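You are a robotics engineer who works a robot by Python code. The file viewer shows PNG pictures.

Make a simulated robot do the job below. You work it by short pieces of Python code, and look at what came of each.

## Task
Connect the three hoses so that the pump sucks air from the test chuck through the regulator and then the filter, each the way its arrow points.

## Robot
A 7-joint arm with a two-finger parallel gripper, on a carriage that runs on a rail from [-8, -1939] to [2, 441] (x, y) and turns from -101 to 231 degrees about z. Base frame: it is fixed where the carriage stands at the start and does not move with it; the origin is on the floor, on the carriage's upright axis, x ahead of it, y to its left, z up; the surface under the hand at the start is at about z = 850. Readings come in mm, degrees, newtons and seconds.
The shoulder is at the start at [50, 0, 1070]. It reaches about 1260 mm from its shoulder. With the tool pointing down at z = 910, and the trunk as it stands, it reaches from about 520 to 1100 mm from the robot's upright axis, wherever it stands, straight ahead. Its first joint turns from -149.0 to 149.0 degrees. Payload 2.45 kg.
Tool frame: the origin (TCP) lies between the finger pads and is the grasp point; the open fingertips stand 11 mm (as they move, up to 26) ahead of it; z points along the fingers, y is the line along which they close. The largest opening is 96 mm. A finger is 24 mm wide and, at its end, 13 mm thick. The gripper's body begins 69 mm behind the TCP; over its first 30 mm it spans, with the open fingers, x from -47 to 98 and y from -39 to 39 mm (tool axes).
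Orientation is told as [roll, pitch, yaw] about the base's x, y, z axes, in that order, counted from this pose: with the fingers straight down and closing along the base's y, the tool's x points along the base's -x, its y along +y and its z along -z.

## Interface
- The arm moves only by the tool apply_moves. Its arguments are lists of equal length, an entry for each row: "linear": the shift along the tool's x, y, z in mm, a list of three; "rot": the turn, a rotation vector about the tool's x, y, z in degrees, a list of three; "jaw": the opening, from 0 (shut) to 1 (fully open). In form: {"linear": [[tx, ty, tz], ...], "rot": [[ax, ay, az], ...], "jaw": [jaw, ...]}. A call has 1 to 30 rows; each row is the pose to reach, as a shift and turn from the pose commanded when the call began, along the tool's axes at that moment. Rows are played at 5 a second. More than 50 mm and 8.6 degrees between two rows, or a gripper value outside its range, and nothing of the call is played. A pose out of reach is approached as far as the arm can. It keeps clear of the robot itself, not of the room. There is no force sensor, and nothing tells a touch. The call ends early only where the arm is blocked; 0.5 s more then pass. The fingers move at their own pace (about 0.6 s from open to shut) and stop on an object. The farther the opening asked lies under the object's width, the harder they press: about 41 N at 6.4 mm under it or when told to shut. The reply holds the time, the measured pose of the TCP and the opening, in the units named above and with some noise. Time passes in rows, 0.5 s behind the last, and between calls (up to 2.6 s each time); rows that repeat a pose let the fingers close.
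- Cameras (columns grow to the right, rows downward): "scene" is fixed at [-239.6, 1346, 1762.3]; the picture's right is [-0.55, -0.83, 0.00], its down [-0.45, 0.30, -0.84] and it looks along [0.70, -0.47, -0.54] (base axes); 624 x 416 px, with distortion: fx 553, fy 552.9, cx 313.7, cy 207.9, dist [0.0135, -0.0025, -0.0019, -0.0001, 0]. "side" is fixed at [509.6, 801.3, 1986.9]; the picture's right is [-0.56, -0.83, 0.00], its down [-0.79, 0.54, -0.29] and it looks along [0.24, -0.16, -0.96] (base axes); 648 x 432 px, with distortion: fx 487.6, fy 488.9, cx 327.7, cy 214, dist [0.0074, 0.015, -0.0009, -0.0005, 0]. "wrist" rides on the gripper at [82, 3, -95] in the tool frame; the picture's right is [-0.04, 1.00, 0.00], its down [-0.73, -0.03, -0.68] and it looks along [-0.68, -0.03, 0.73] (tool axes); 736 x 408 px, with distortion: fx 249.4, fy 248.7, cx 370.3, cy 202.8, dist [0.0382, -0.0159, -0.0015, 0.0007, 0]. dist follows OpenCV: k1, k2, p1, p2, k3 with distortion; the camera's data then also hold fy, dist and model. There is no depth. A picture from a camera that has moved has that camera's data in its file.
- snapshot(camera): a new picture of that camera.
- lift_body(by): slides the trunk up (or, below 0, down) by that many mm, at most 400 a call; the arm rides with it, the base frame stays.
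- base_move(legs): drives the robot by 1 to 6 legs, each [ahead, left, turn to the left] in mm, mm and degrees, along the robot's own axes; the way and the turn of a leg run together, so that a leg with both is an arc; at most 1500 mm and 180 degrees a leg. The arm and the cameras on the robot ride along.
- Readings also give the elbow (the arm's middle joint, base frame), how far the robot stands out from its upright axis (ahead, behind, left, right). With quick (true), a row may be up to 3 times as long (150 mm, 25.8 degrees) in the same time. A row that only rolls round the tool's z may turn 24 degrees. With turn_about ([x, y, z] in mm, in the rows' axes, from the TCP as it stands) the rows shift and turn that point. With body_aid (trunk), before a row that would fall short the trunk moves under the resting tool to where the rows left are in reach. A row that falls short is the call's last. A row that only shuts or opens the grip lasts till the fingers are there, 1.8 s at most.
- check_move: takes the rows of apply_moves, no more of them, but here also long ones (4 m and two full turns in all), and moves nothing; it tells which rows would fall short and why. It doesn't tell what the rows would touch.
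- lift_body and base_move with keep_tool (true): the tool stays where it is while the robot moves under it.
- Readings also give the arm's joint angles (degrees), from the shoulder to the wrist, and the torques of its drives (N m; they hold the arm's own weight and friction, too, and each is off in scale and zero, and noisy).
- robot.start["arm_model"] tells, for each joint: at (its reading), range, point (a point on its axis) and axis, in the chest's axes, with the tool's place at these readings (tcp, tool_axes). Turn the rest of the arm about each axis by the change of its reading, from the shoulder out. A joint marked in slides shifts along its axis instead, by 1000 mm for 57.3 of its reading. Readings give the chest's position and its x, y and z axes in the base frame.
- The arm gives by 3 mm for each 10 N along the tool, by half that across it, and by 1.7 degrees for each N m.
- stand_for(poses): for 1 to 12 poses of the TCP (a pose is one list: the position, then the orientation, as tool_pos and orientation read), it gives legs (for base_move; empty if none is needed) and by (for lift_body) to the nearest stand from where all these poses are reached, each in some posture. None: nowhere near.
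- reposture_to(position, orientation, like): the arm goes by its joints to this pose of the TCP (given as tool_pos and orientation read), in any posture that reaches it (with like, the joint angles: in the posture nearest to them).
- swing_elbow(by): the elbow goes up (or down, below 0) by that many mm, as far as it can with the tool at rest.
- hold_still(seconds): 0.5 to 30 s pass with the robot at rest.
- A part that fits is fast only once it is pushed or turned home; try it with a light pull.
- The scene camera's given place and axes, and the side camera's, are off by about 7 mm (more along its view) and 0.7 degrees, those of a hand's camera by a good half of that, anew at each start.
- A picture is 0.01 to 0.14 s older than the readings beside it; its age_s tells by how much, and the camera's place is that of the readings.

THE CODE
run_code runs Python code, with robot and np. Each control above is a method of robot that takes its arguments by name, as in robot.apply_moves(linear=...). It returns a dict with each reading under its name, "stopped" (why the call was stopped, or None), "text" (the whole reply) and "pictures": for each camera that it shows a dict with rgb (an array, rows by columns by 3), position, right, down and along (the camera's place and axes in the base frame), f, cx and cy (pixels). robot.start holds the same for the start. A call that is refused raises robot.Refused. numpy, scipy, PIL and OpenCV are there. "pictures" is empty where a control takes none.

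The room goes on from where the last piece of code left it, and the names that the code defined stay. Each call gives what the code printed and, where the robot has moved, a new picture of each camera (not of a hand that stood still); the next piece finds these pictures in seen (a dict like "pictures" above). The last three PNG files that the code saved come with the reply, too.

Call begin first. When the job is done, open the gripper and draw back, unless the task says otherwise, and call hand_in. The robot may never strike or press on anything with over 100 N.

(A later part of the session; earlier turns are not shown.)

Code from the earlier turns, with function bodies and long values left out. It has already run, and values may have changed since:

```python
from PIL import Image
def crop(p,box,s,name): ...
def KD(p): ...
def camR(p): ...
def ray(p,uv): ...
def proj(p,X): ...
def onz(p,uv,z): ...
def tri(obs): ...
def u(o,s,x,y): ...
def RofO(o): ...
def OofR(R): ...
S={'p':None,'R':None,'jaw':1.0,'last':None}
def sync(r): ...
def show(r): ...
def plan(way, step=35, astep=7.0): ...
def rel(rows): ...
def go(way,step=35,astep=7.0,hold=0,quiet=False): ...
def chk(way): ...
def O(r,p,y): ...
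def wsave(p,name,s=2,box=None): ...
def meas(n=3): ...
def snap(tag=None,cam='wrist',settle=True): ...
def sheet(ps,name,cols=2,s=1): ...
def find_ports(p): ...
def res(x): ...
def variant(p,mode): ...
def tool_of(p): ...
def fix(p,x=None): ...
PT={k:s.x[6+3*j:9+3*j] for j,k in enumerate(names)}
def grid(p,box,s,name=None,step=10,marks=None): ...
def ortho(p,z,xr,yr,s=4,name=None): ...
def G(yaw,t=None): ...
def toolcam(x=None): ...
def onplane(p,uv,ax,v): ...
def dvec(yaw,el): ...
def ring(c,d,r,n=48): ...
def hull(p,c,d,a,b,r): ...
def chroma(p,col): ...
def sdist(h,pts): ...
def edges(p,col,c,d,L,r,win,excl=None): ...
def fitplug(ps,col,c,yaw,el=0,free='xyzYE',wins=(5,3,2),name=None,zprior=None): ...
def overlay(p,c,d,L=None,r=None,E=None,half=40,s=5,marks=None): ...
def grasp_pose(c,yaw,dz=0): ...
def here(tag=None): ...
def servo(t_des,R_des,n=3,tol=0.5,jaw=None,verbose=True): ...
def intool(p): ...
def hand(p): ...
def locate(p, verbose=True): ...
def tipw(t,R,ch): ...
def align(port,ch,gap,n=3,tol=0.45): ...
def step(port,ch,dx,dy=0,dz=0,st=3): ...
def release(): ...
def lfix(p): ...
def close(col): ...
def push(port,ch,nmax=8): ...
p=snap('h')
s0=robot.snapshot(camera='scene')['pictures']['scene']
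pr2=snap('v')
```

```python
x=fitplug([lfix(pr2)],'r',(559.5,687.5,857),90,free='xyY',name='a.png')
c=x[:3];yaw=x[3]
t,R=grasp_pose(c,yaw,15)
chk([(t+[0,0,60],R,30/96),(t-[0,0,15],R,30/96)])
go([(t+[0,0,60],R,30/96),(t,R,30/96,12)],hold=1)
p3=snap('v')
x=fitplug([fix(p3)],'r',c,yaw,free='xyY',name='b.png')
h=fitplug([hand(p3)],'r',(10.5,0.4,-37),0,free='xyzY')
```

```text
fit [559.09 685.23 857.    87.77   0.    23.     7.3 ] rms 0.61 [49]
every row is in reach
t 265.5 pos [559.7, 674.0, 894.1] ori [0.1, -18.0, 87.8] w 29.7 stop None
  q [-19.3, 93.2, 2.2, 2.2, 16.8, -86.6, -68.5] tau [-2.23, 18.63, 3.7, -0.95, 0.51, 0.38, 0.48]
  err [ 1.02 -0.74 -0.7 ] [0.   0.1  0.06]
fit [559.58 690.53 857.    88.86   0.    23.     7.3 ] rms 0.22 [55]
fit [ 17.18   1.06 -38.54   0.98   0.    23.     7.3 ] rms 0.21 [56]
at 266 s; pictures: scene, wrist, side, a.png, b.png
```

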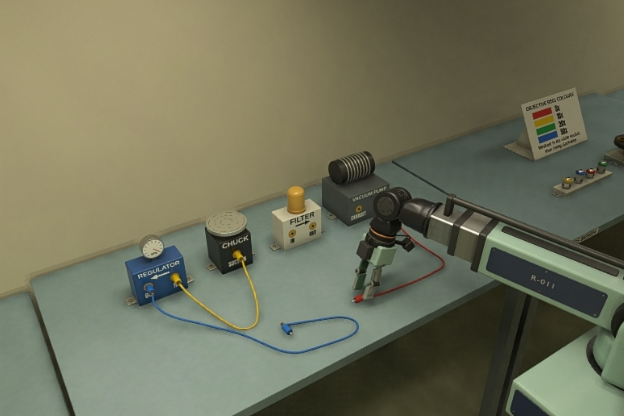

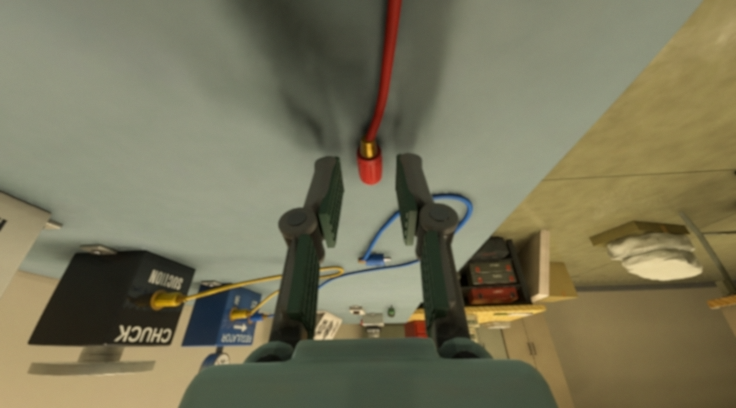

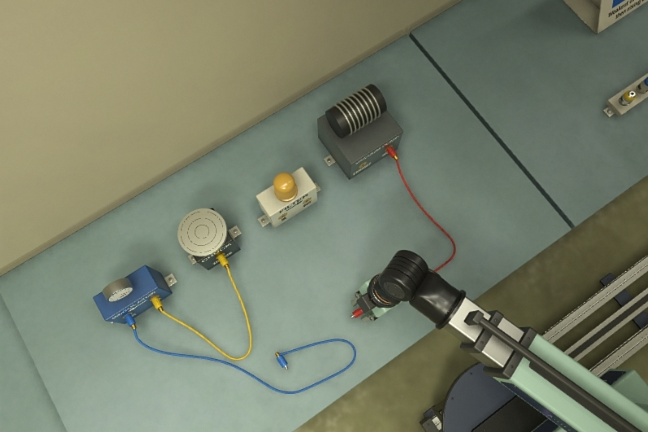

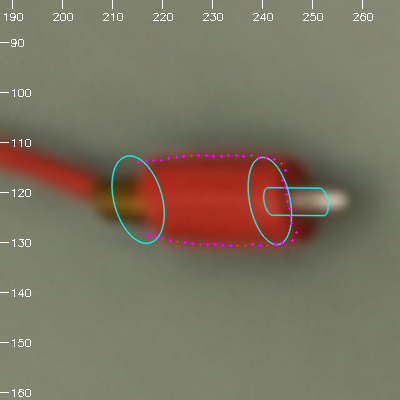

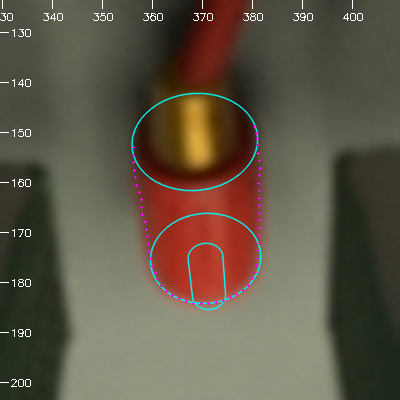

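```python
go([(S['p']+[-0.4,5,0],G(88.8),None),(S['p']+[-0.4,5,-15.5],None,None,6)],hold=1)
p=snap('g');h=fitplug([hand(p)],'r',(10.5,0.4,-22),0,free='xyzY',name='a.png');h=fitplug([hand(p)],'r',(10.5,0.4,-22.2),0,free='xyY')
```

```text
t 267.2 pos [559.3, 680.7, 880.0] ori [-0.1, -18.0, 88.8] w 29.7 stop None
  q [-19.7, 91.6, 2.3, 2.3, 16.9, -85.2, -69.6] tau [-2.14, 18.69, 2.62, -2.62, 0.66, 0.44, 0.38]
  err [1.02 0.96 0.7 ] [-0.   -0.1  -0.03]
fit [ 10.82   1.45 -22.59  -0.13   0.    23.     7.3 ] rms 0.26 [54]
fit [ 10.11   1.46 -22.2   -0.07   0.    23.     7.3 ] rms 0.26 [55]
at 268 s; pictures: scene, wrist, side, a.png
```

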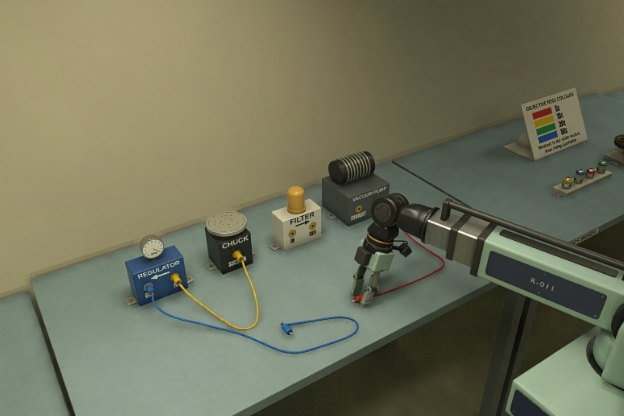

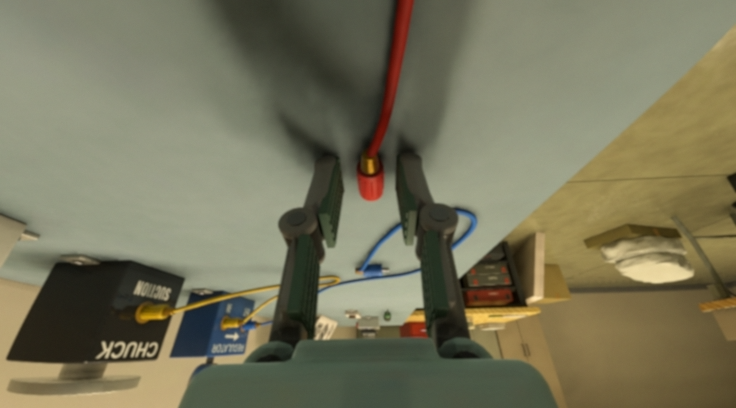

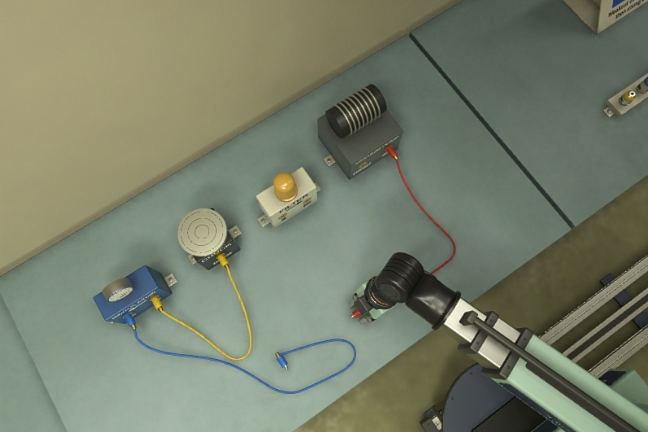

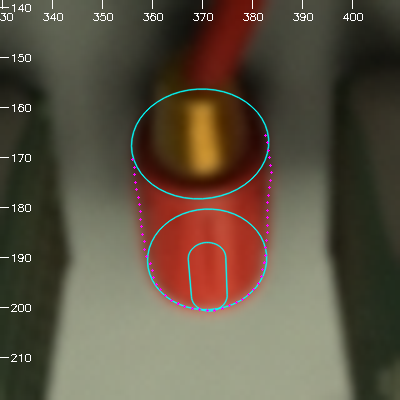

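```python
pc,h,h2=close('r')
P1=PT['filOUT']
go([(S['p']+[0,0,20],None,0,10),((620,680,925),G(60),0,15),((700,660,925),G(25),0,15),((770,P1[1],P1[2]+22.5),G(0),0,15)],hold=2)
p=snap('pre')
Image.fromarray(np.hstack([grid(q,(335,135,405,230),7) for q in (pc,p)])).save('b.png')
```

```text
t 269.9 pos [559.0, 680.9, 879.9] ori [-0.1, -18.0, 88.8] w 14.5 stop None
  q [-19.8, 91.6, 2.3, 2.3, 16.8, -85.2, -69.5] tau [-2.17, 18.7, 2.91, -1.81, 0.74, 0.42, 0.5]
  err [0.72 1.16 0.6 ] [-0.   -0.1  -0.03]
fit [ 10.04   0.51 -22.2    0.35   0.    23.     7.3 ] rms 0.2 [54]
fit [ 10.2    0.51 -22.28   0.33   0.    23.     7.3 ] rms 0.2 [54]
t 274.6 pos [769.5, 642.6, 921.5] ori [-0.3, -17.8, 0.3] w 14.5 stop None
  q [-18.0, 94.8, 6.5, 6.5, -5.6, -77.9, 18.1] tau [-2.49, 22.9, 5.31, -0.42, -0.12, 0.66, 0.5]
  err [-0.5  -2.27 -0.13] [-0.29  0.2   0.21]
at 275 s; pictures: scene, wrist, side, b.png
```

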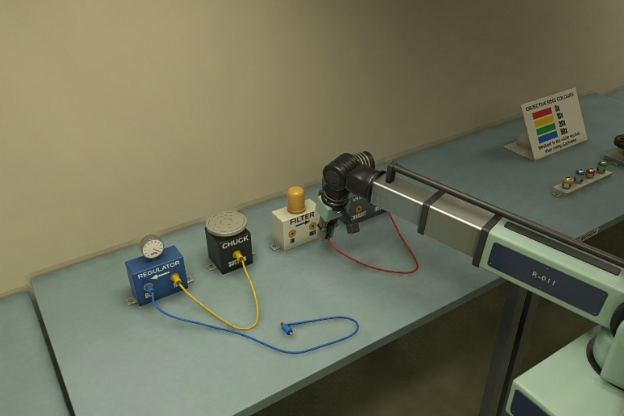

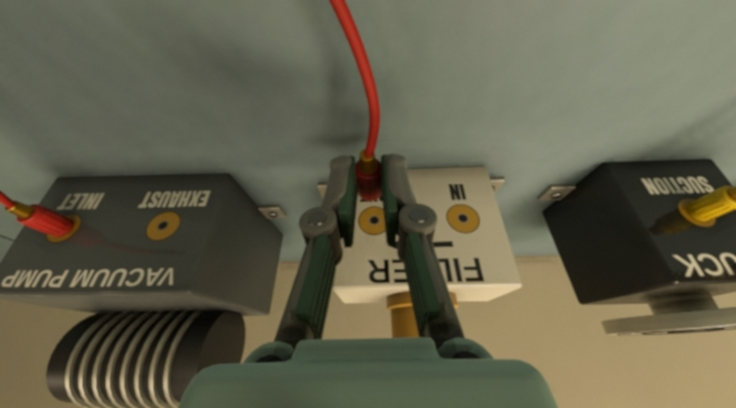

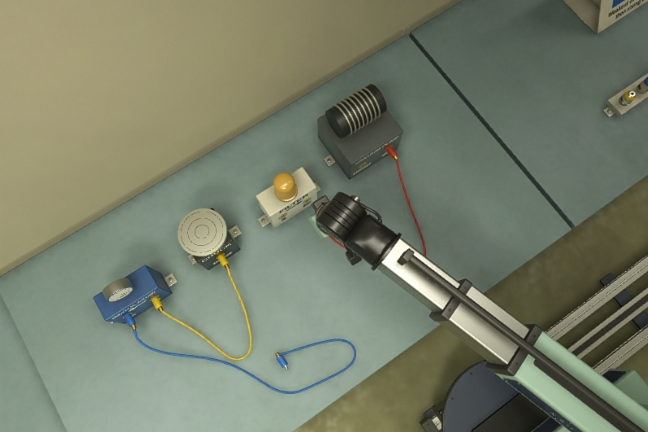

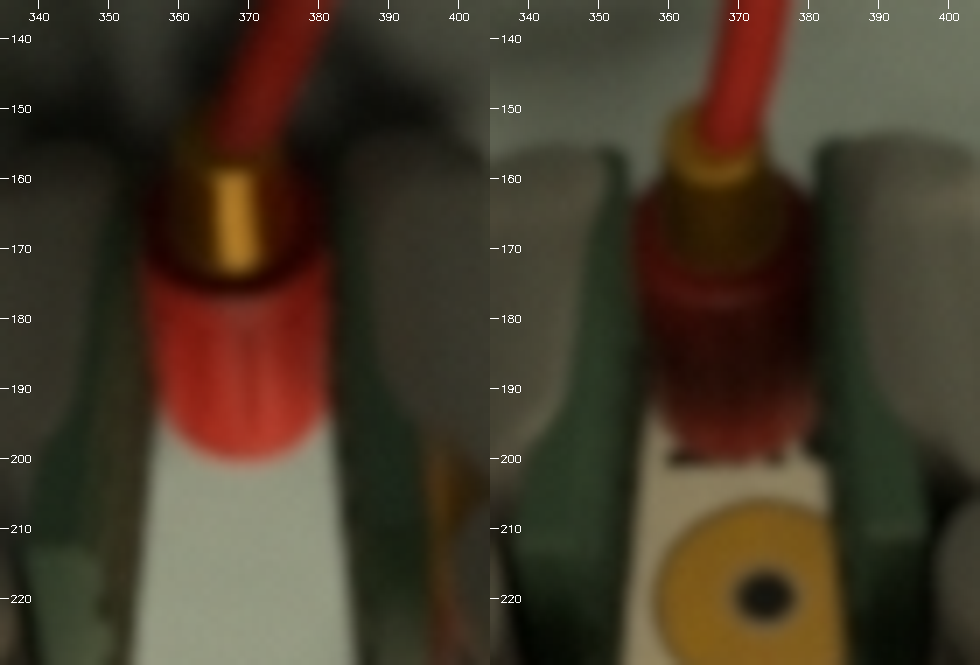

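```python
ch=(10.1,0.5,-22.2)
p=align('filOUT',ch,12,n=2)
grid(p,(335,135,405,230),7,'b.png',marks=proj(hand(p),np.array(ch)+[20.5+12,0,0]));
ps=push('filOUT',ch)
```

```text
loc ['filIN', 'filOUT', 'exh'] [ 0.29 -0.69 -0.68  0.01  0.01 -0.03] res [-0.6 -0.4  0.3  0.4 -0.  -0.5]
 tip err [20.13  1.81  0.35] cmd-est [-0.05  2.35  0.56]
  loc ['filIN', 'exh'] [ 0.5  -0.96 -0.62 -0.04  0.    0.01] res [-0.4 -0.3  0.2  0.3]
 tip err [ 0.9  -0.32 -0.44] cmd-est [0.84 2.08 0.11]
tip-port [-2.97  0.82  0.23] cmd-est [-0.09  1.57  0.32] rot [-0.19  0.19  0.28] tau [-2.63, 25.86, 4.59, -0.7, 0.0, 0.72, 0.4] w 14.5
tip-port [-2.99  0.84  0.25] cmd-est [-0.07  0.89  0.12] rot [-0.19  0.19  0.28] tau [-2.84, 25.33, 5.13, -0.62, -0.07, 0.68, 0.45] w 14.5
tip-port [-0.2  -0.15  0.14] cmd-est [0.1  1.72 0.18] rot [-0.33  0.27  0.09] tau [-3.35, 26.3, 7.88, 0.92, 0.49, 0.92, 0.43] w 14.5
tip-port [ 1.55 -0.24  0.21] cmd-est [1.36 1.91 0.12] rot [0.01 0.26 0.03] tau [-2.98, 26.35, 10.16, 4.17, 0.24, 1.39, 0.5] w 14.5
tip-port [ 3.22 -0.18  0.13] cmd-est [2.62 1.79 0.1 ] rot [-0.04  0.46 -0.06] tau [-2.19, 26.52, 13.58, 6.28, 0.2, 2.07, 0.58] w 14.5
tip-port [ 4.54 -0.26  0.17] cmd-est [ 4.14  1.92 -0.16] rot [-0.01  0.86  0.01] tau [-2.07, 29.16, 19.96, 10.07, -0.42, 3.17, 0.46] w 14.5
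tip-port [ 8.63 -0.24  0.09] cmd-est [3.11 1.85 0.  ] rot [-0.05  0.72 -0.04] tau [-2.52, 30.2, 17.02, 8.42, -0.11, 2.65, 0.31] w 14.5
tip-port [ 8.7  -0.23  0.08] cmd-est [ 5.98  1.78 -0.07] rot [-0.15  0.87 -0.09] tau [-1.16, 30.16, 23.2, 13.5, -1.11, 3.7, 0.33] w 14.5
tip-port [ 8.63 -0.26  0.08] cmd-est [ 8.89  1.77 -0.28] rot [-0.23  1.25 -0.11] tau [0.34, 32.4, 32.52, 20.83, -1.44, 5.2, 0.39] w 14.5
at 287 s; pictures: scene, wrist, side, b.png, a.png
```

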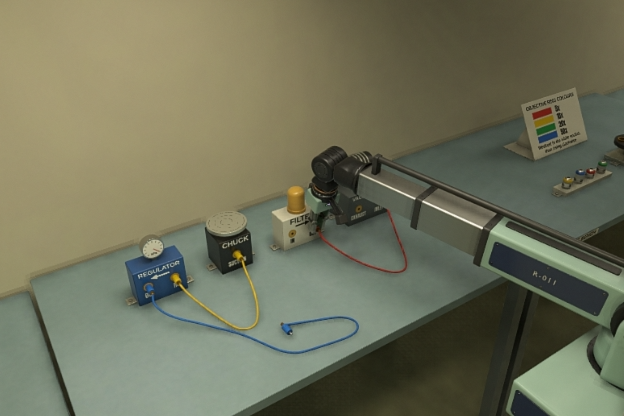

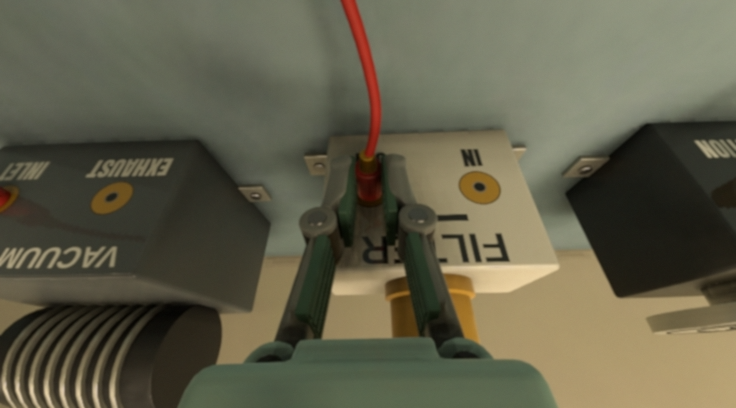

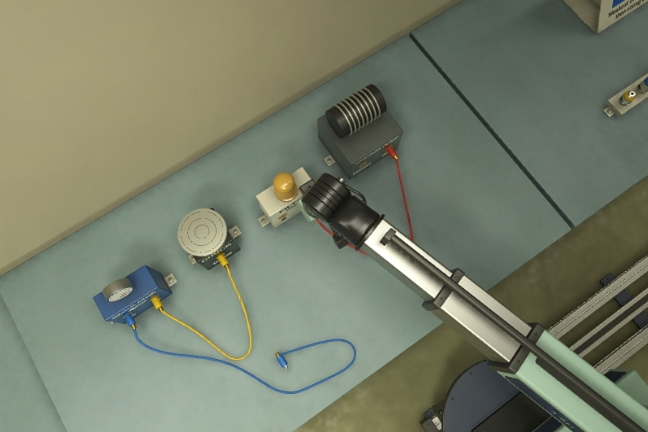

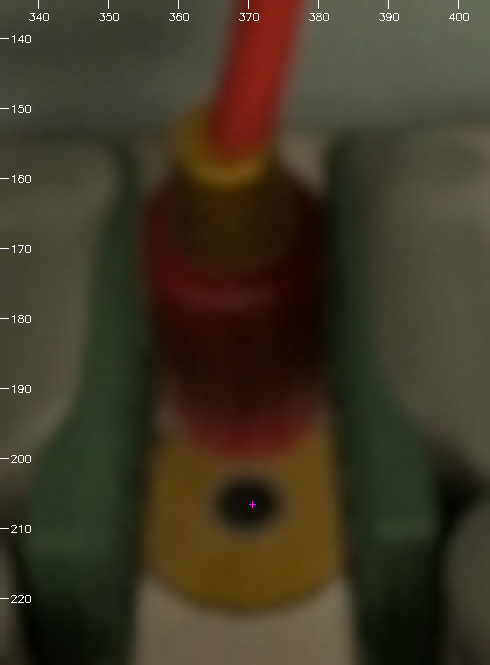

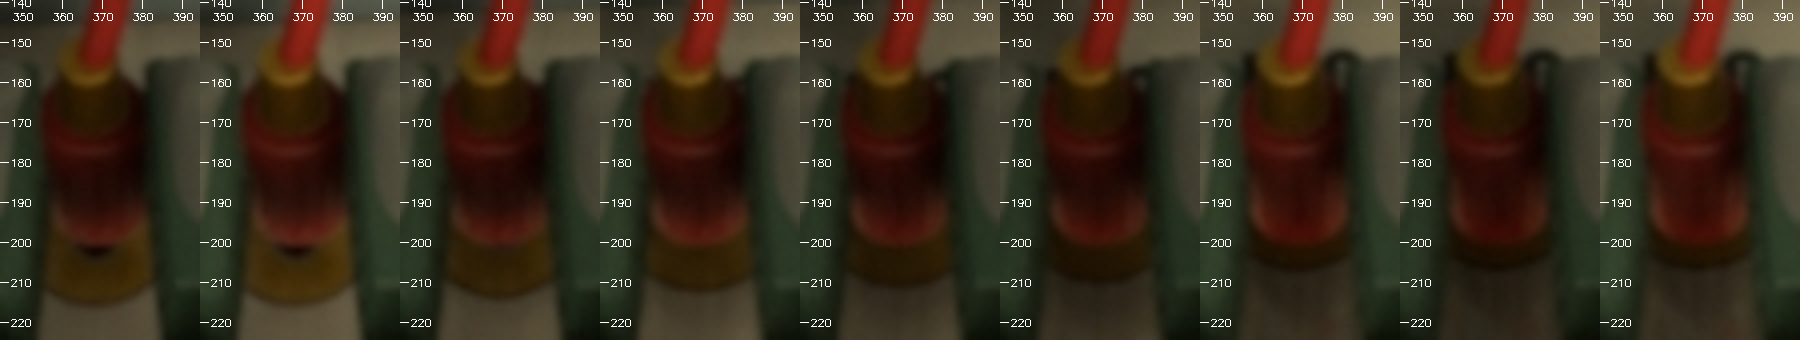

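```python
step('filOUT',ch,-9.2);step('filOUT',ch,-2.8);step('filOUT',ch,2.8)
release()
go([((650,780,990),G(30,0),16/96),((563,835,950),G(72,0),16/96),((563,835,900),None,None,12)],hold=1)
p=snap('h')
ortho(fix(p),853,(510,620),(770,930),6,'a.png');
```

```text
tip-port [ 8.69 -0.24  0.14] cmd-est [0.01 1.76 0.18] rot [-0.25  0.29 -0.05] tau [-2.26, 28.11, 9.83, 3.04, 0.04, 1.54, 0.37] w 14.5
tip-port [ 8.76 -0.19  0.1 ] cmd-est [-2.65  1.71  0.5 ] rot [-0.19 -0.25 -0.11] tau [-4.05, 26.66, 1.41, -3.27, 0.63, 0.27, 0.39] w 14.5
tip-port [ 8.79 -0.14  0.11] cmd-est [-0.    1.58  0.33] rot [-0.3   0.06 -0.19] tau [-4.16, 27.45, 8.62, 1.95, 0.44, 1.17, 0.35] w 14.5
t 298.2 pos [564.5, 834.9, 899.2] ori [0.0, 0.0, 71.9] w 15.4 stop None
  q [-38.3, 94.1, 5.6, 5.6, -0.1, -94.1, -33.7] tau [-2.25, 21.98, 4.11, -1.39, 0.1, 0.34, 0.5]
  err [ 1.5 -0.1 -0.8] [ 0.   0.  -0.1]
at 299 s; pictures: scene, wrist, side, a.png
```

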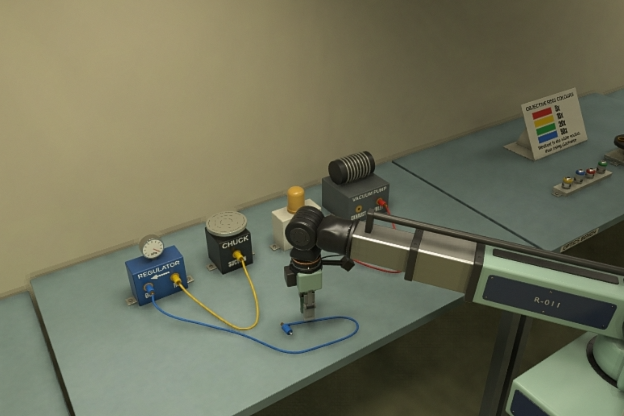

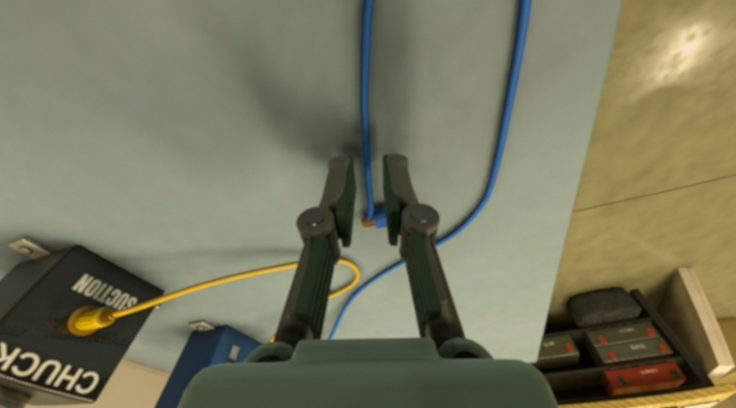

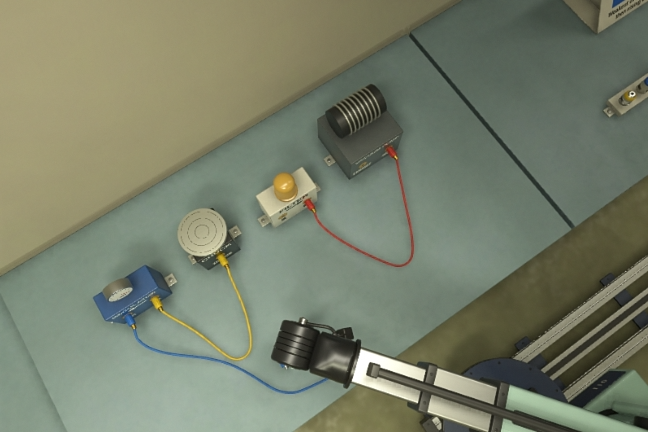

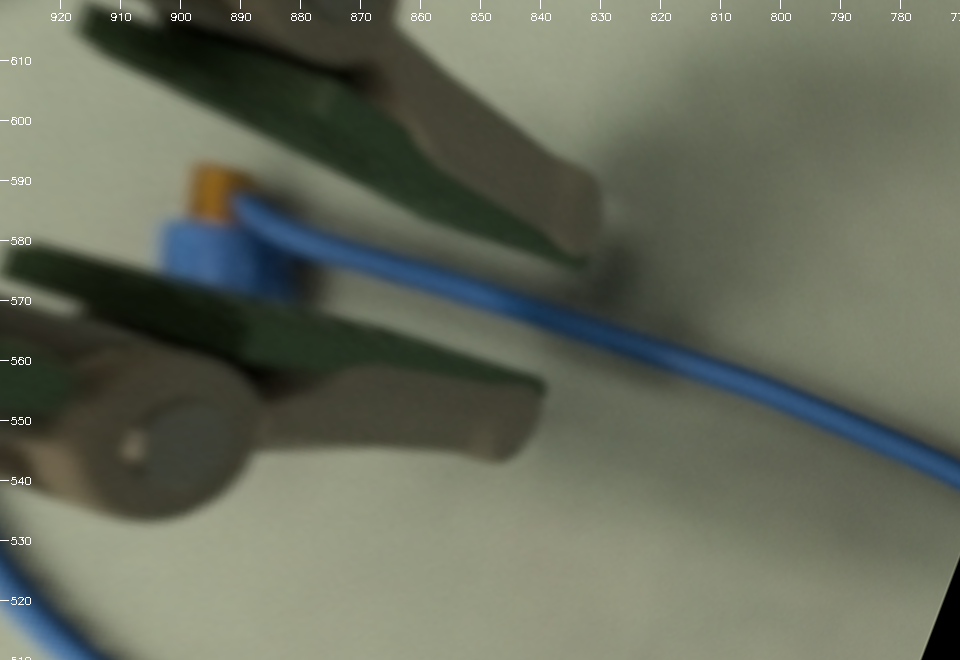

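```python
go([((564,835,890),None,None,8),((564,835,878.3),None,None,6)],hold=1,quiet=True)
go([(None,None,8/96)],hold=1,quiet=True)
go([(None,None,1.5/96)],hold=3)
go([((566,830,885),None,None,6),((590,790,885),G(78,0),None,8),((595,745,885),G(80,0),None,8),((595,742,880),None,None,5)],hold=1)
go([(None,None,16/96)],hold=3,quiet=True)
go([((595,742,915),None,None,10),((610,790,965),G(30,10),96/96)],hold=1,quiet=True);pr2=snap('v')
ortho(lfix(pr2),857,(480,700),(650,930),4,'a.png');
```

```text
t 302.1 pos [565.7, 833.5, 878.4] ori [-0.1, 0.1, 71.9] w 3.5 stop None
  q [-38.2, 92.1, 5.5, 5.5, -0.1, -92.2, -33.8] tau [-1.87, 21.55, 2.9, -1.15, 0.25, 0.33, 0.4]
  err [ 1.7 -1.5  0.1] [-0.13 -0.06 -0.1 ]
t 305.9 pos [595.8, 740.6, 880.8] ori [-0.1, -0.1, 79.9] w 3.3 stop None
  q [-29.8, 92.5, 4.8, 4.8, 0.0, -92.3, -50.0] tau [-1.93, 20.91, 3.18, -1.07, -0.01, 0.34, 0.33]
  err [ 0.8 -1.4  0.8] [ 0.08 -0.12 -0.1 ]
at 310 s; pictures: scene, wrist, side, a.png
```

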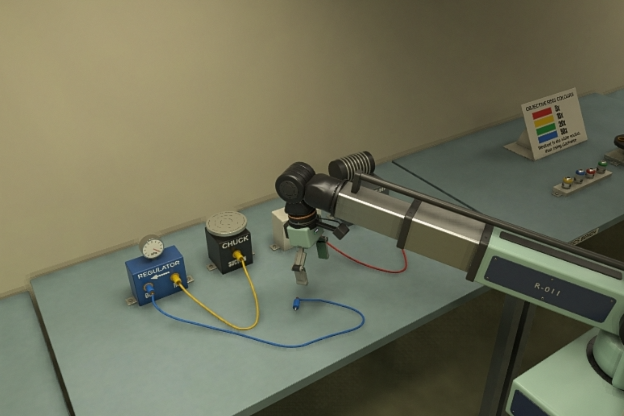

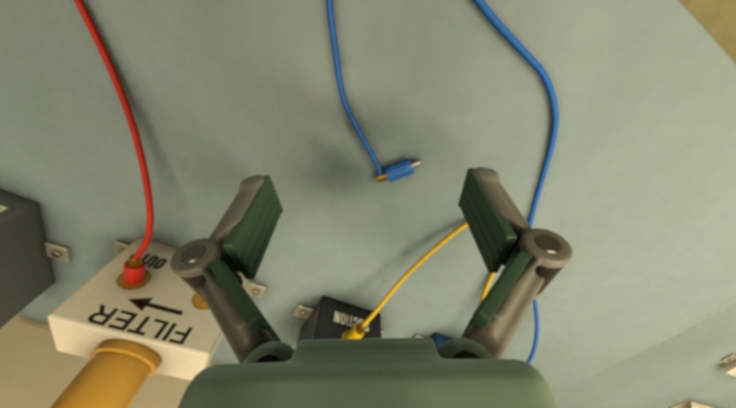

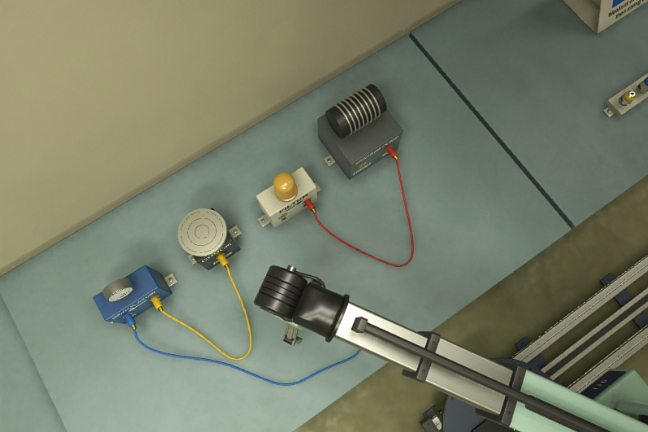

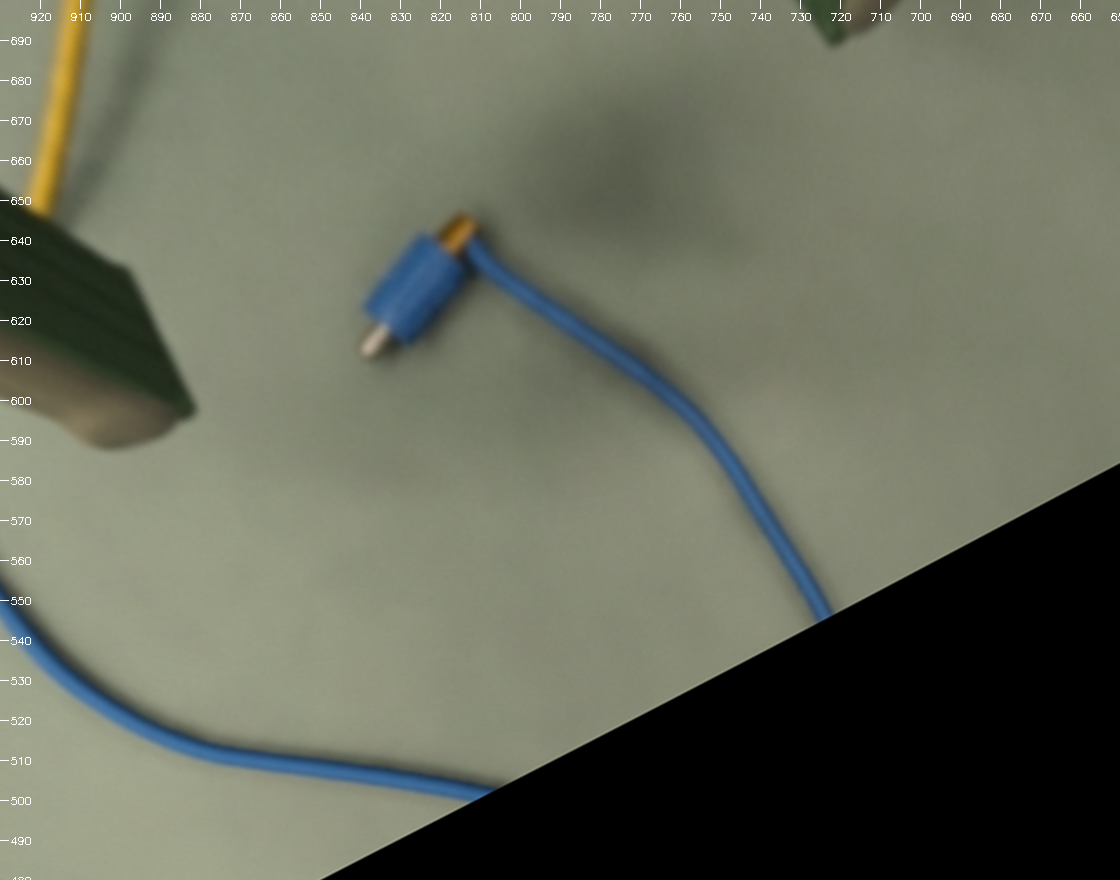

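```python
go([((640,815,965),G(90,5),60/96),((640,817,945),G(143,0),24/96)],hold=1,quiet=True);pb1=snap('v')
x=fitplug([fix(pb1)],'b',(628,826,857),143,free='xyY',name='a.png')
c=x[:3];yaw=x[3]
t,R=grasp_pose(c,yaw,15)
chk([(t+[0,0,30],R,24/96),(t-[0,0,15],R,24/96)])
go([(t+[0,0,30],R,24/96),(t,R,24/96,12)],hold=1)
p3=snap('v')
x=fitplug([fix(p3)],'b',c,yaw,free='xyY',name='b.png')
h=fitplug([hand(p3)],'b',(10.5,0.4,-37),0,free='xyzY')
h=fitplug([hand(p3)],'b',(10.5,0.4,-37.5),0,free='xyY')
ortho(fix(pb1),856,(590,670),(780,860),8,'c.png');
```

```text
fit [627.91 827.2  857.   141.5    0.    23.     7.3 ] rms 0.3 [48]
every row is in reach
t 316.7 pos [637.0, 820.4, 895.3] ori [0.2, -17.6, 141.6] w 24.3 stop None
  q [-28.7, 92.5, 7.6, 7.6, 16.4, -99.3, -111.2] tau [-2.08, 23.96, 3.46, -1.59, 0.52, 0.27, 0.47]
  err [ 0.87 -0.26  0.5 ] [-0.4  -0.19  0.16]
fit [628.22 826.07 857.   140.85   0.    23.     7.3 ] rms 0.25 [52]
fit [ 12.59   1.11 -39.09  -0.63   0.    23.     7.3 ] rms 0.23 [53]
fit [ 10.25   1.18 -37.5   -0.61   0.    23.     7.3 ] rms 0.28 [54]
at 317 s; pictures: scene, wrist, side, a.png, b.png, c.png
```

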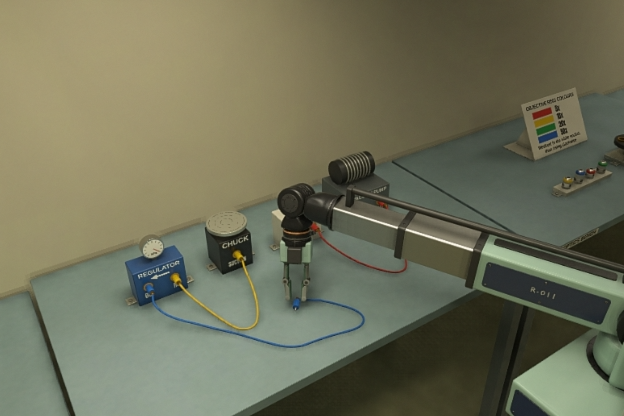

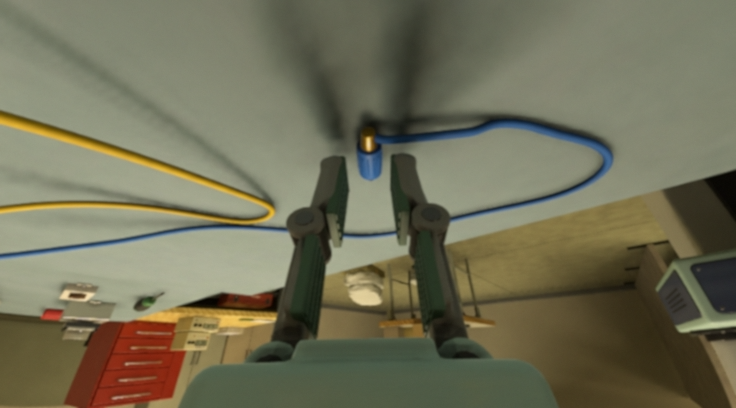

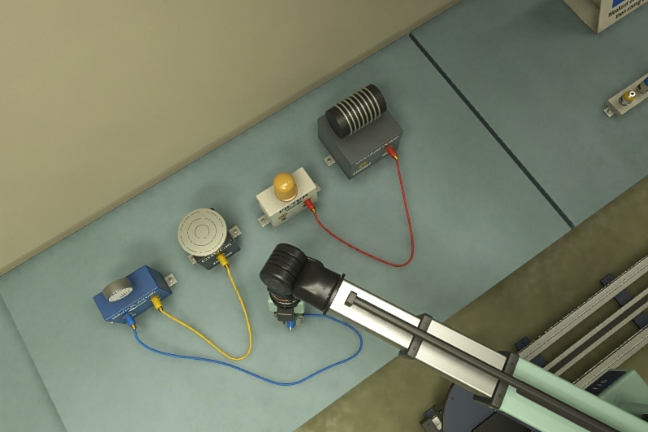

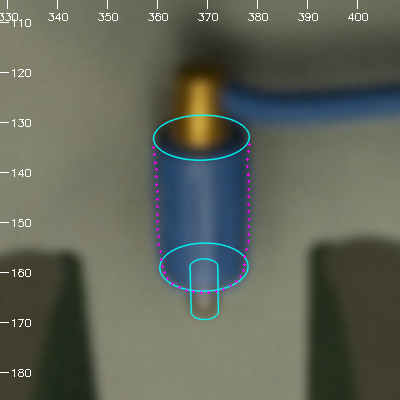

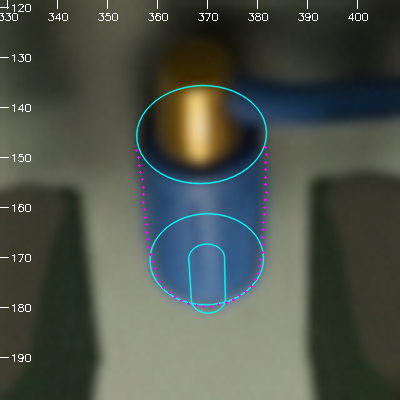

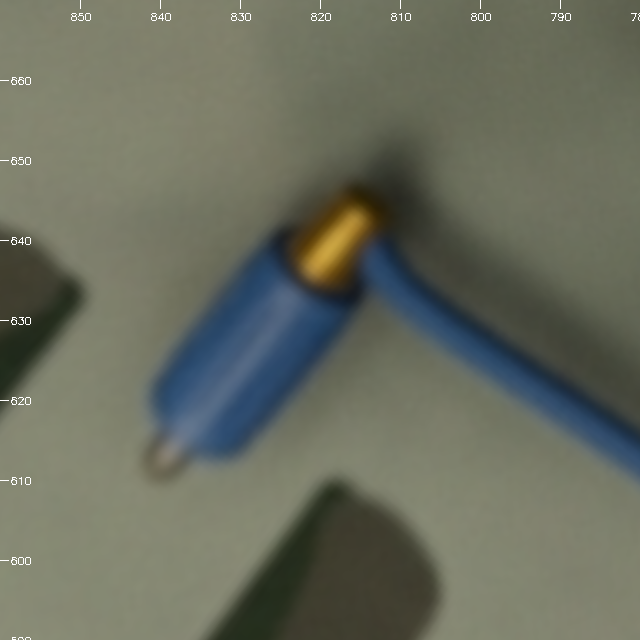

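```python
d=dvec(141,0)
go([(S['p']+d*1.2+np.array([-d[1],d[0],0])*0.6,G(141),None)],quiet=True)
go([(S['p']+[0,0,-16],None,None,4)],hold=1)
p=snap('g');h=fitplug([hand(p)],'b',(10.5,0.4,-22),0,free='xyzY',name='a.png');h=fitplug([hand(p)],'b',(10.5,0.4,-22.2),0,free='xyY')
grid(p,(320,125,440,215),7,'b.png');
```

```text
t 319.1 pos [636.0, 819.3, 878.4] ori [0.1, -18.0, 140.8] w 24.3 stop None
  q [-28.6, 91.2, 7.6, 7.6, 16.8, -97.9, -110.9] tau [-2.02, 24.23, 2.63, -2.22, 0.61, 0.21, 0.33]
  err [ 1.18 -1.65 -0.4 ] [-0.07  0.06 -0.17]
fit [ 11.22   0.32 -18.27  -0.43   0.    23.     7.3 ] rms 0.32 [63]
fit [ 18.42   0.11 -22.2   -0.62   0.    23.     7.3 ] rms 0.57 [59]
at 320 s; pictures: scene, wrist, side, a.png, b.png
```

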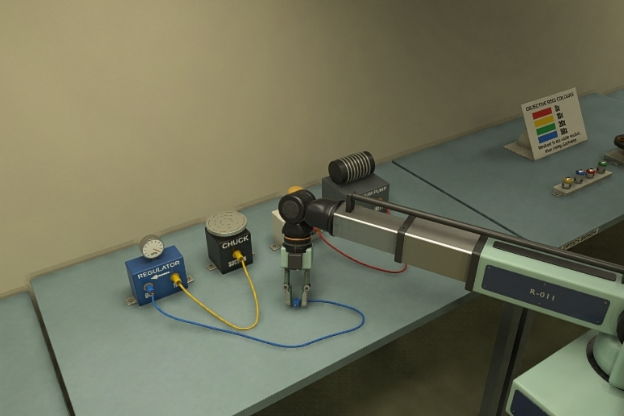

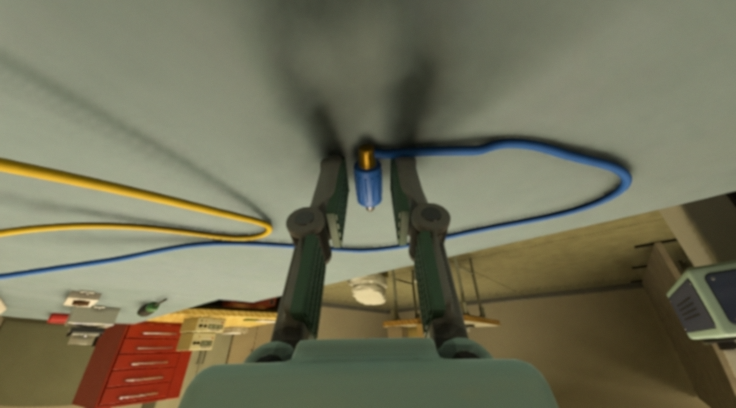

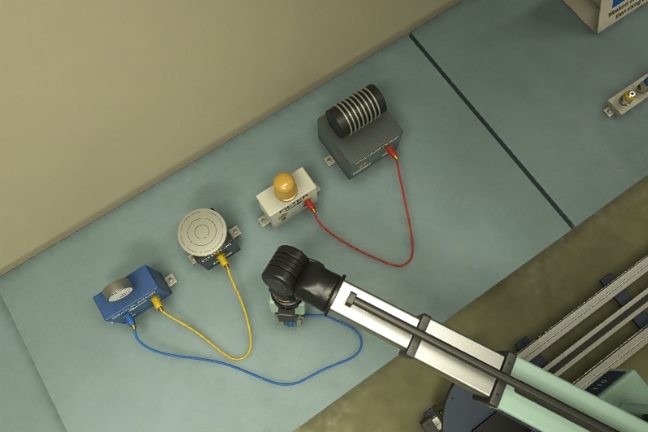

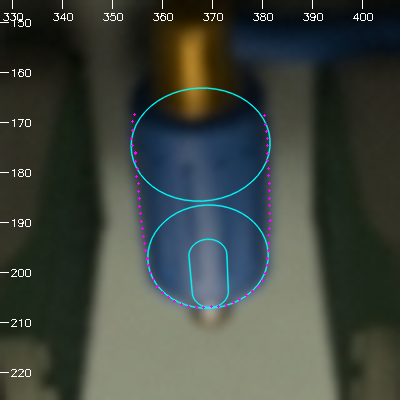

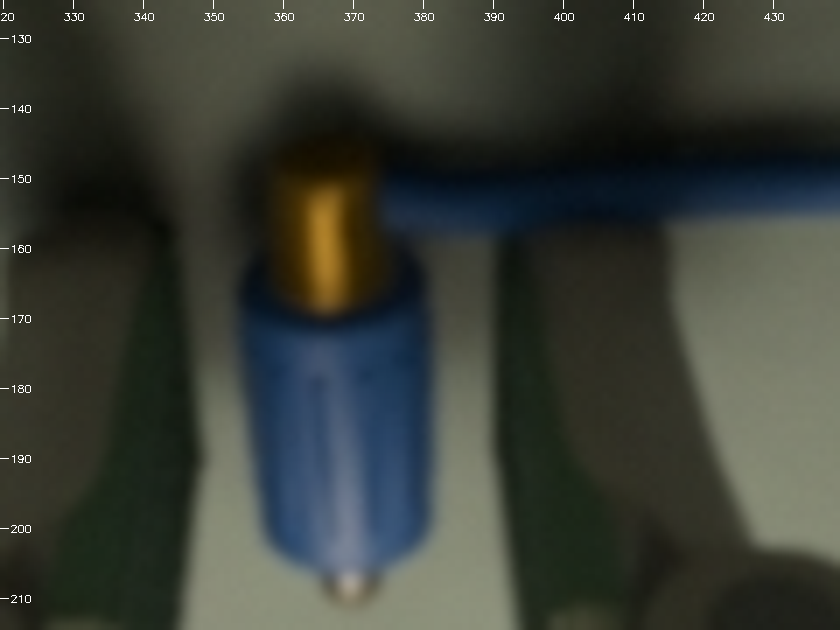

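```python
go([(S['p']+[0,0,10],None,None,4)],hold=2,quiet=True)
p=snap('g');h=fitplug([hand(p)],'b',(10.5,0.4,-32.2),0,free='xyY');q1=p
go([(S['p']+d*3.0,None,None,4),(S['p']+d*3.0+[0,0,-9.7],None,None,3)],hold=1)
p=snap('g');h=fitplug([hand(p)],'b',(7.5,0.4,-22),0,free='xyzY',name='a.png');h=fitplug([hand(p)],'b',(7.5,0.4,-22.2),0,free='xyY')
Image.fromarray(np.hstack([grid(q,(320,125,440,215),7) for q in (q1,p)])).save('b.png')
```

```text
fit [  9.96   0.18 -32.2   -0.79   0.    23.     7.3 ] rms 0.26 [52]
t 322.6 pos [633.4, 822.1, 878.9] ori [0.1, -18.0, 140.8] w 24.3 stop None
  q [-28.9, 91.2, 7.6, 7.6, 16.8, -97.9, -110.6] tau [-2.66, 24.3, 2.07, -2.29, 0.63, 0.19, 0.39]
  err [ 0.91 -0.74 -0.2 ] [-0.07  0.06 -0.17]
fit [  5.24   0.83 -21.88  -0.7    0.    23.     7.3 ] rms 0.28 [56]
fit [  5.81   0.82 -22.2   -0.71   0.    23.     7.3 ] rms 0.28 [56]
at 323 s; pictures: scene, wrist, side, a.png, b.png
```

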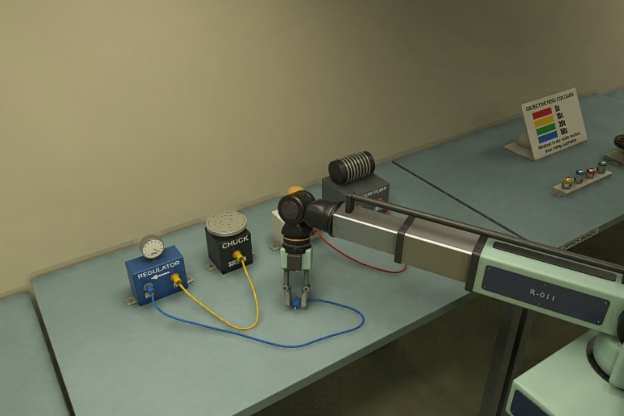

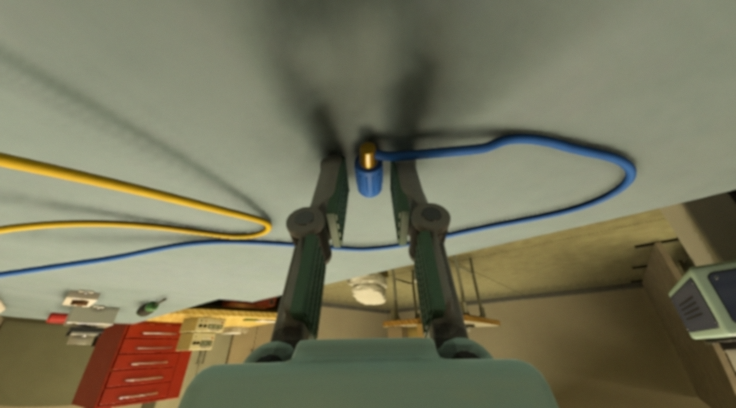

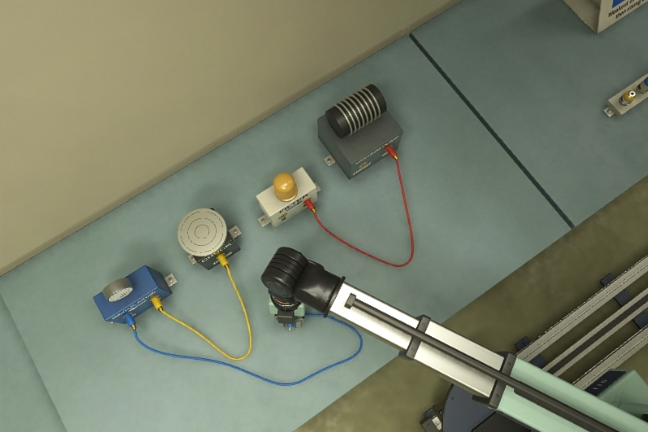

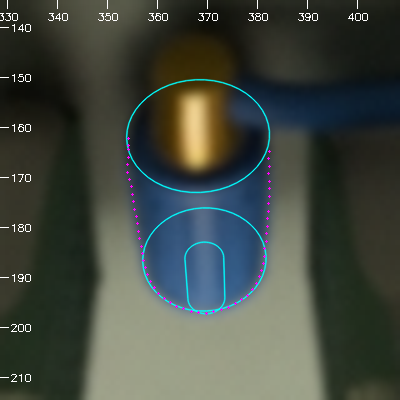

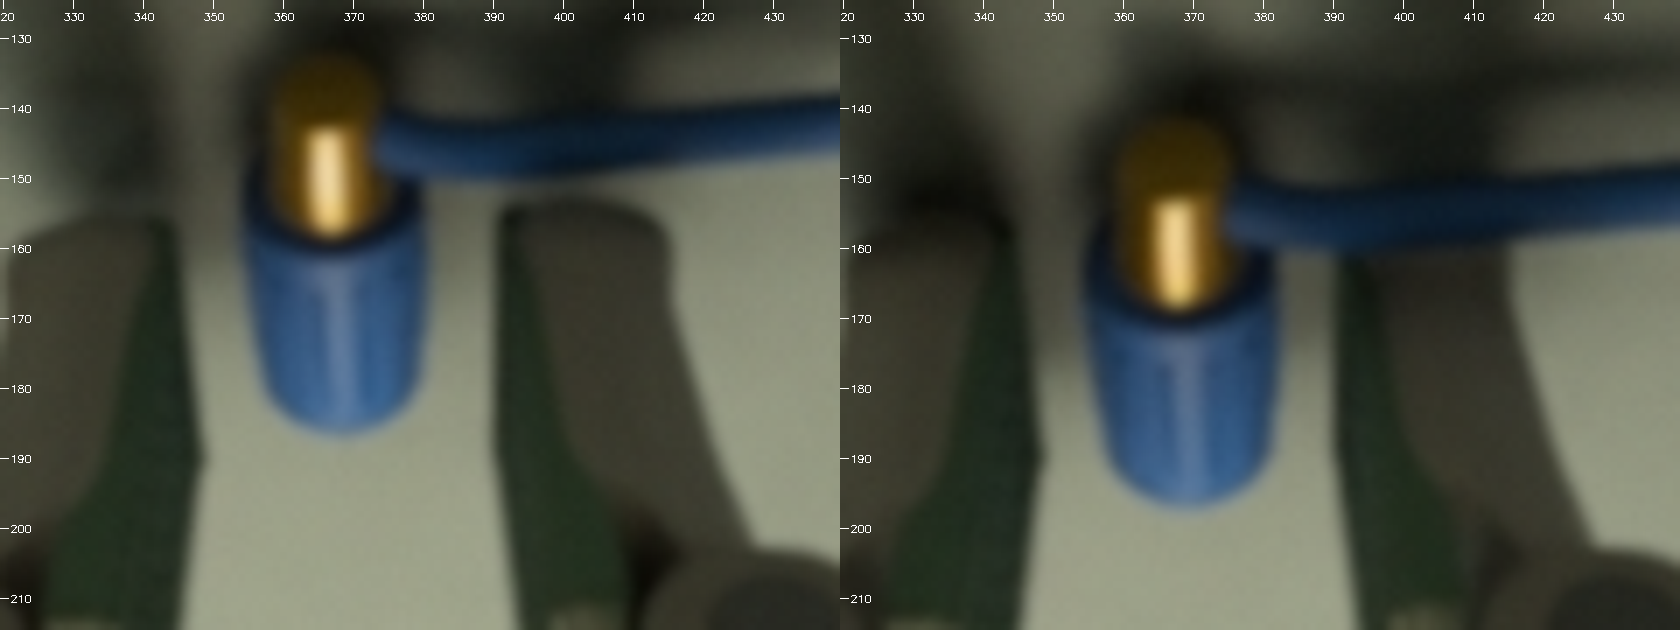

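```python
go([(None,None,18/96),(None,None,0)],hold=4)
fer=S['p']-15.7*d
way=[(S['p']+[0,0,8],None,0,4)]
for yw in (120,100,80,60,45):
    way.append((fer+15.7*dvec(yw,0)+[0,0,8],G(yw),0))
way.append((fer+15.7*dvec(45,0)+[0,0,0.3],G(45),0,3))
go(way,hold=2)
go([(None,None,24/96)],hold=4,quiet=True)
p=snap('g');h=fitplug([hand(p)],'b',(5.8,0.4,-22),0,free='xyzY',name='a.png');h=fitplug([hand(p)],'b',(5.8,0.4,-22.2),0,free='xyY')
```

```text
t 324.9 pos [633.5, 822.1, 879.0] ori [0.1, -18.0, 140.8] w 14.6 stop None
  q [-28.9, 91.2, 7.6, 7.6, 16.8, -97.9, -110.6] tau [-2.1, 24.12, 1.82, -2.64, 0.64, 0.2, 0.46]
  err [ 1.01 -0.74 -0.1 ] [-0.07  0.06 -0.17]
t 329.6 pos [655.6, 823.2, 877.8] ori [0.1, -17.7, 44.9] w 14.6 stop None
  q [-31.8, 91.3, 5.6, 5.6, 4.2, -74.0, -13.7] tau [-1.45, 21.84, 1.97, -1.88, 0.26, 0.71, 0.31]
  err [-0.19 -0.86 -1.6 ] [-0.14  0.28 -0.07]
fit [  6.9    0.48 -23.25   0.84   0.    23.     7.3 ] rms 0.23 [48]
fit [  5.13   0.57 -22.2    0.48   0.    23.     7.3 ] rms 0.27 [49]
at 332 s; pictures: scene, wrist, side, a.png
```

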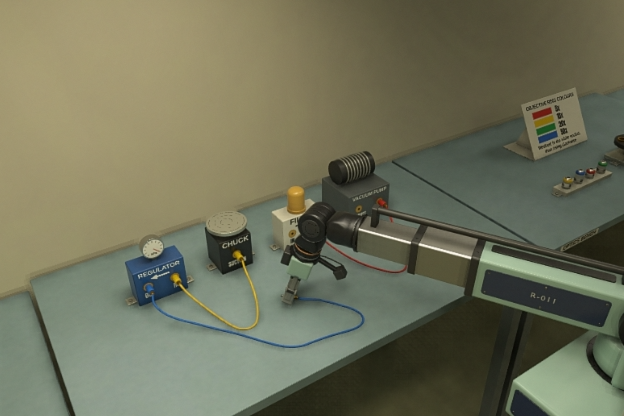

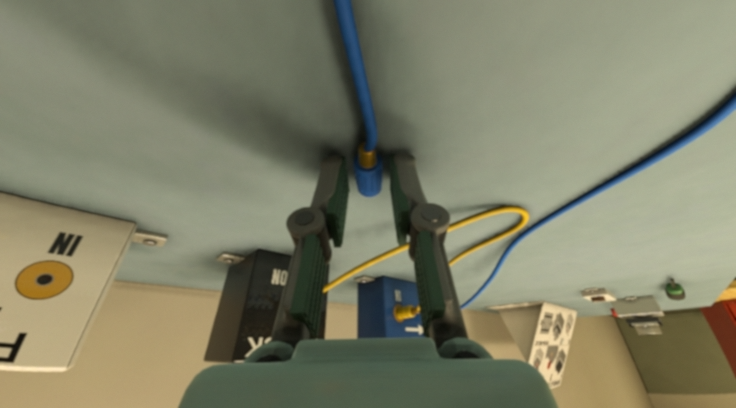

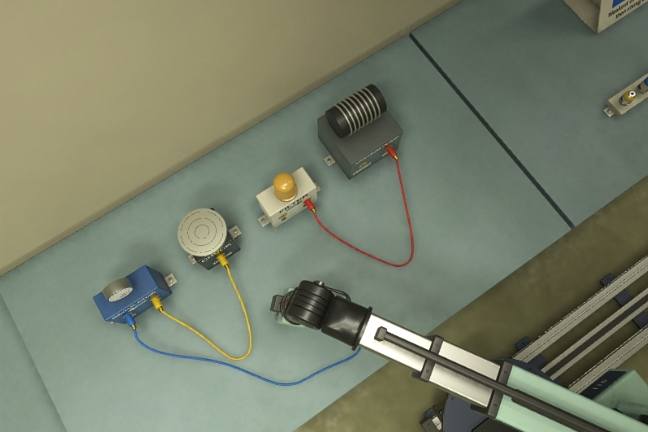

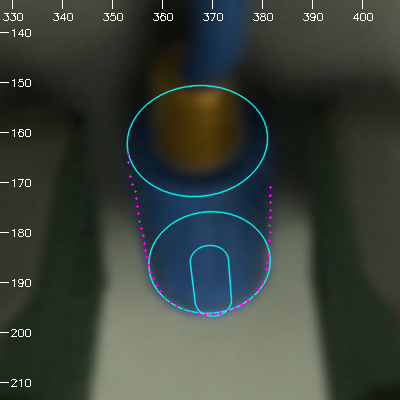

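```python
d=dvec(45,0)
go([(S['p']+[0,0,3],None,None),(S['p']-5.2*d+[0,0,3],None,None,3),(S['p']-5.2*d,None,None,2)],hold=1)
p=snap('g');h=fitplug([hand(p)],'b',(10.5,0.4,-22),0,free='xyzY');h=fitplug([hand(p)],'b',(10.5,0.4,-22.2),0,free='xyY')
if 9.3<h[0]<12.5:
    pc,h,h2=close('b')
    P1=PT['filIN']
    go([(S['p']+[0,0,20],None,0,10),((700,760,925),G(20),0,15),((770,P1[1],P1[2]+22.5),G(0),0,15)],hold=2)
    p=snap('pre')
    Image.fromarray(np.hstack([grid(q,(335,135,405,230),7) for q in (pc,p)])).save('b.png')
```

```text
t 333.1 pos [652.6, 819.4, 878.2] ori [0.1, -17.8, 44.9] w 23.7 stop None
  q [-31.7, 91.3, 5.5, 5.5, 4.3, -74.0, -13.8] tau [-2.54, 22.17, 3.26, -1.99, 0.24, 0.81, 0.47]
  err [ 0.49 -0.99 -1.2 ] [-0.07  0.21 -0.07]
fit [ 10.09   0.54 -22.25   0.46   0.    23.     7.3 ] rms 0.3 [48]
fit [ 10.     0.55 -22.2    0.45   0.    23.     7.3 ] rms 0.3 [48]
t 335.6 pos [652.6, 819.4, 878.0] ori [0.1, -17.8, 44.9] w 14.8 stop None
  q [-31.7, 91.3, 5.5, 5.5, 4.3, -74.0, -13.8] tau [-1.69, 22.89, 2.3, -2.24, 0.25, 0.64, 0.36]
  err [ 0.49 -0.99 -1.4 ] [-0.07  0.21 -0.07]
fit [ 10.44   0.45 -22.2    0.64   0.    23.     7.3 ] rms 0.25 [47]
fit [ 11.39   0.39 -22.74   0.9    0.    23.     7.3 ] rms 0.23 [46]
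t 339.4 pos [770.7, 709.1, 920.4] ori [0.0, -18.0, 0.1] w 14.8 stop None
  q [-23.2, 94.6, 7.2, 7.2, -7.1, -78.0, 23.5] tau [-1.75, 24.63, 4.98, -1.04, -0.26, 0.64, 0.47]
  err [ 0.7  -1.59 -0.78] [0.  0.  0.1]
at 340 s; pictures: scene, wrist, side, b.png
```

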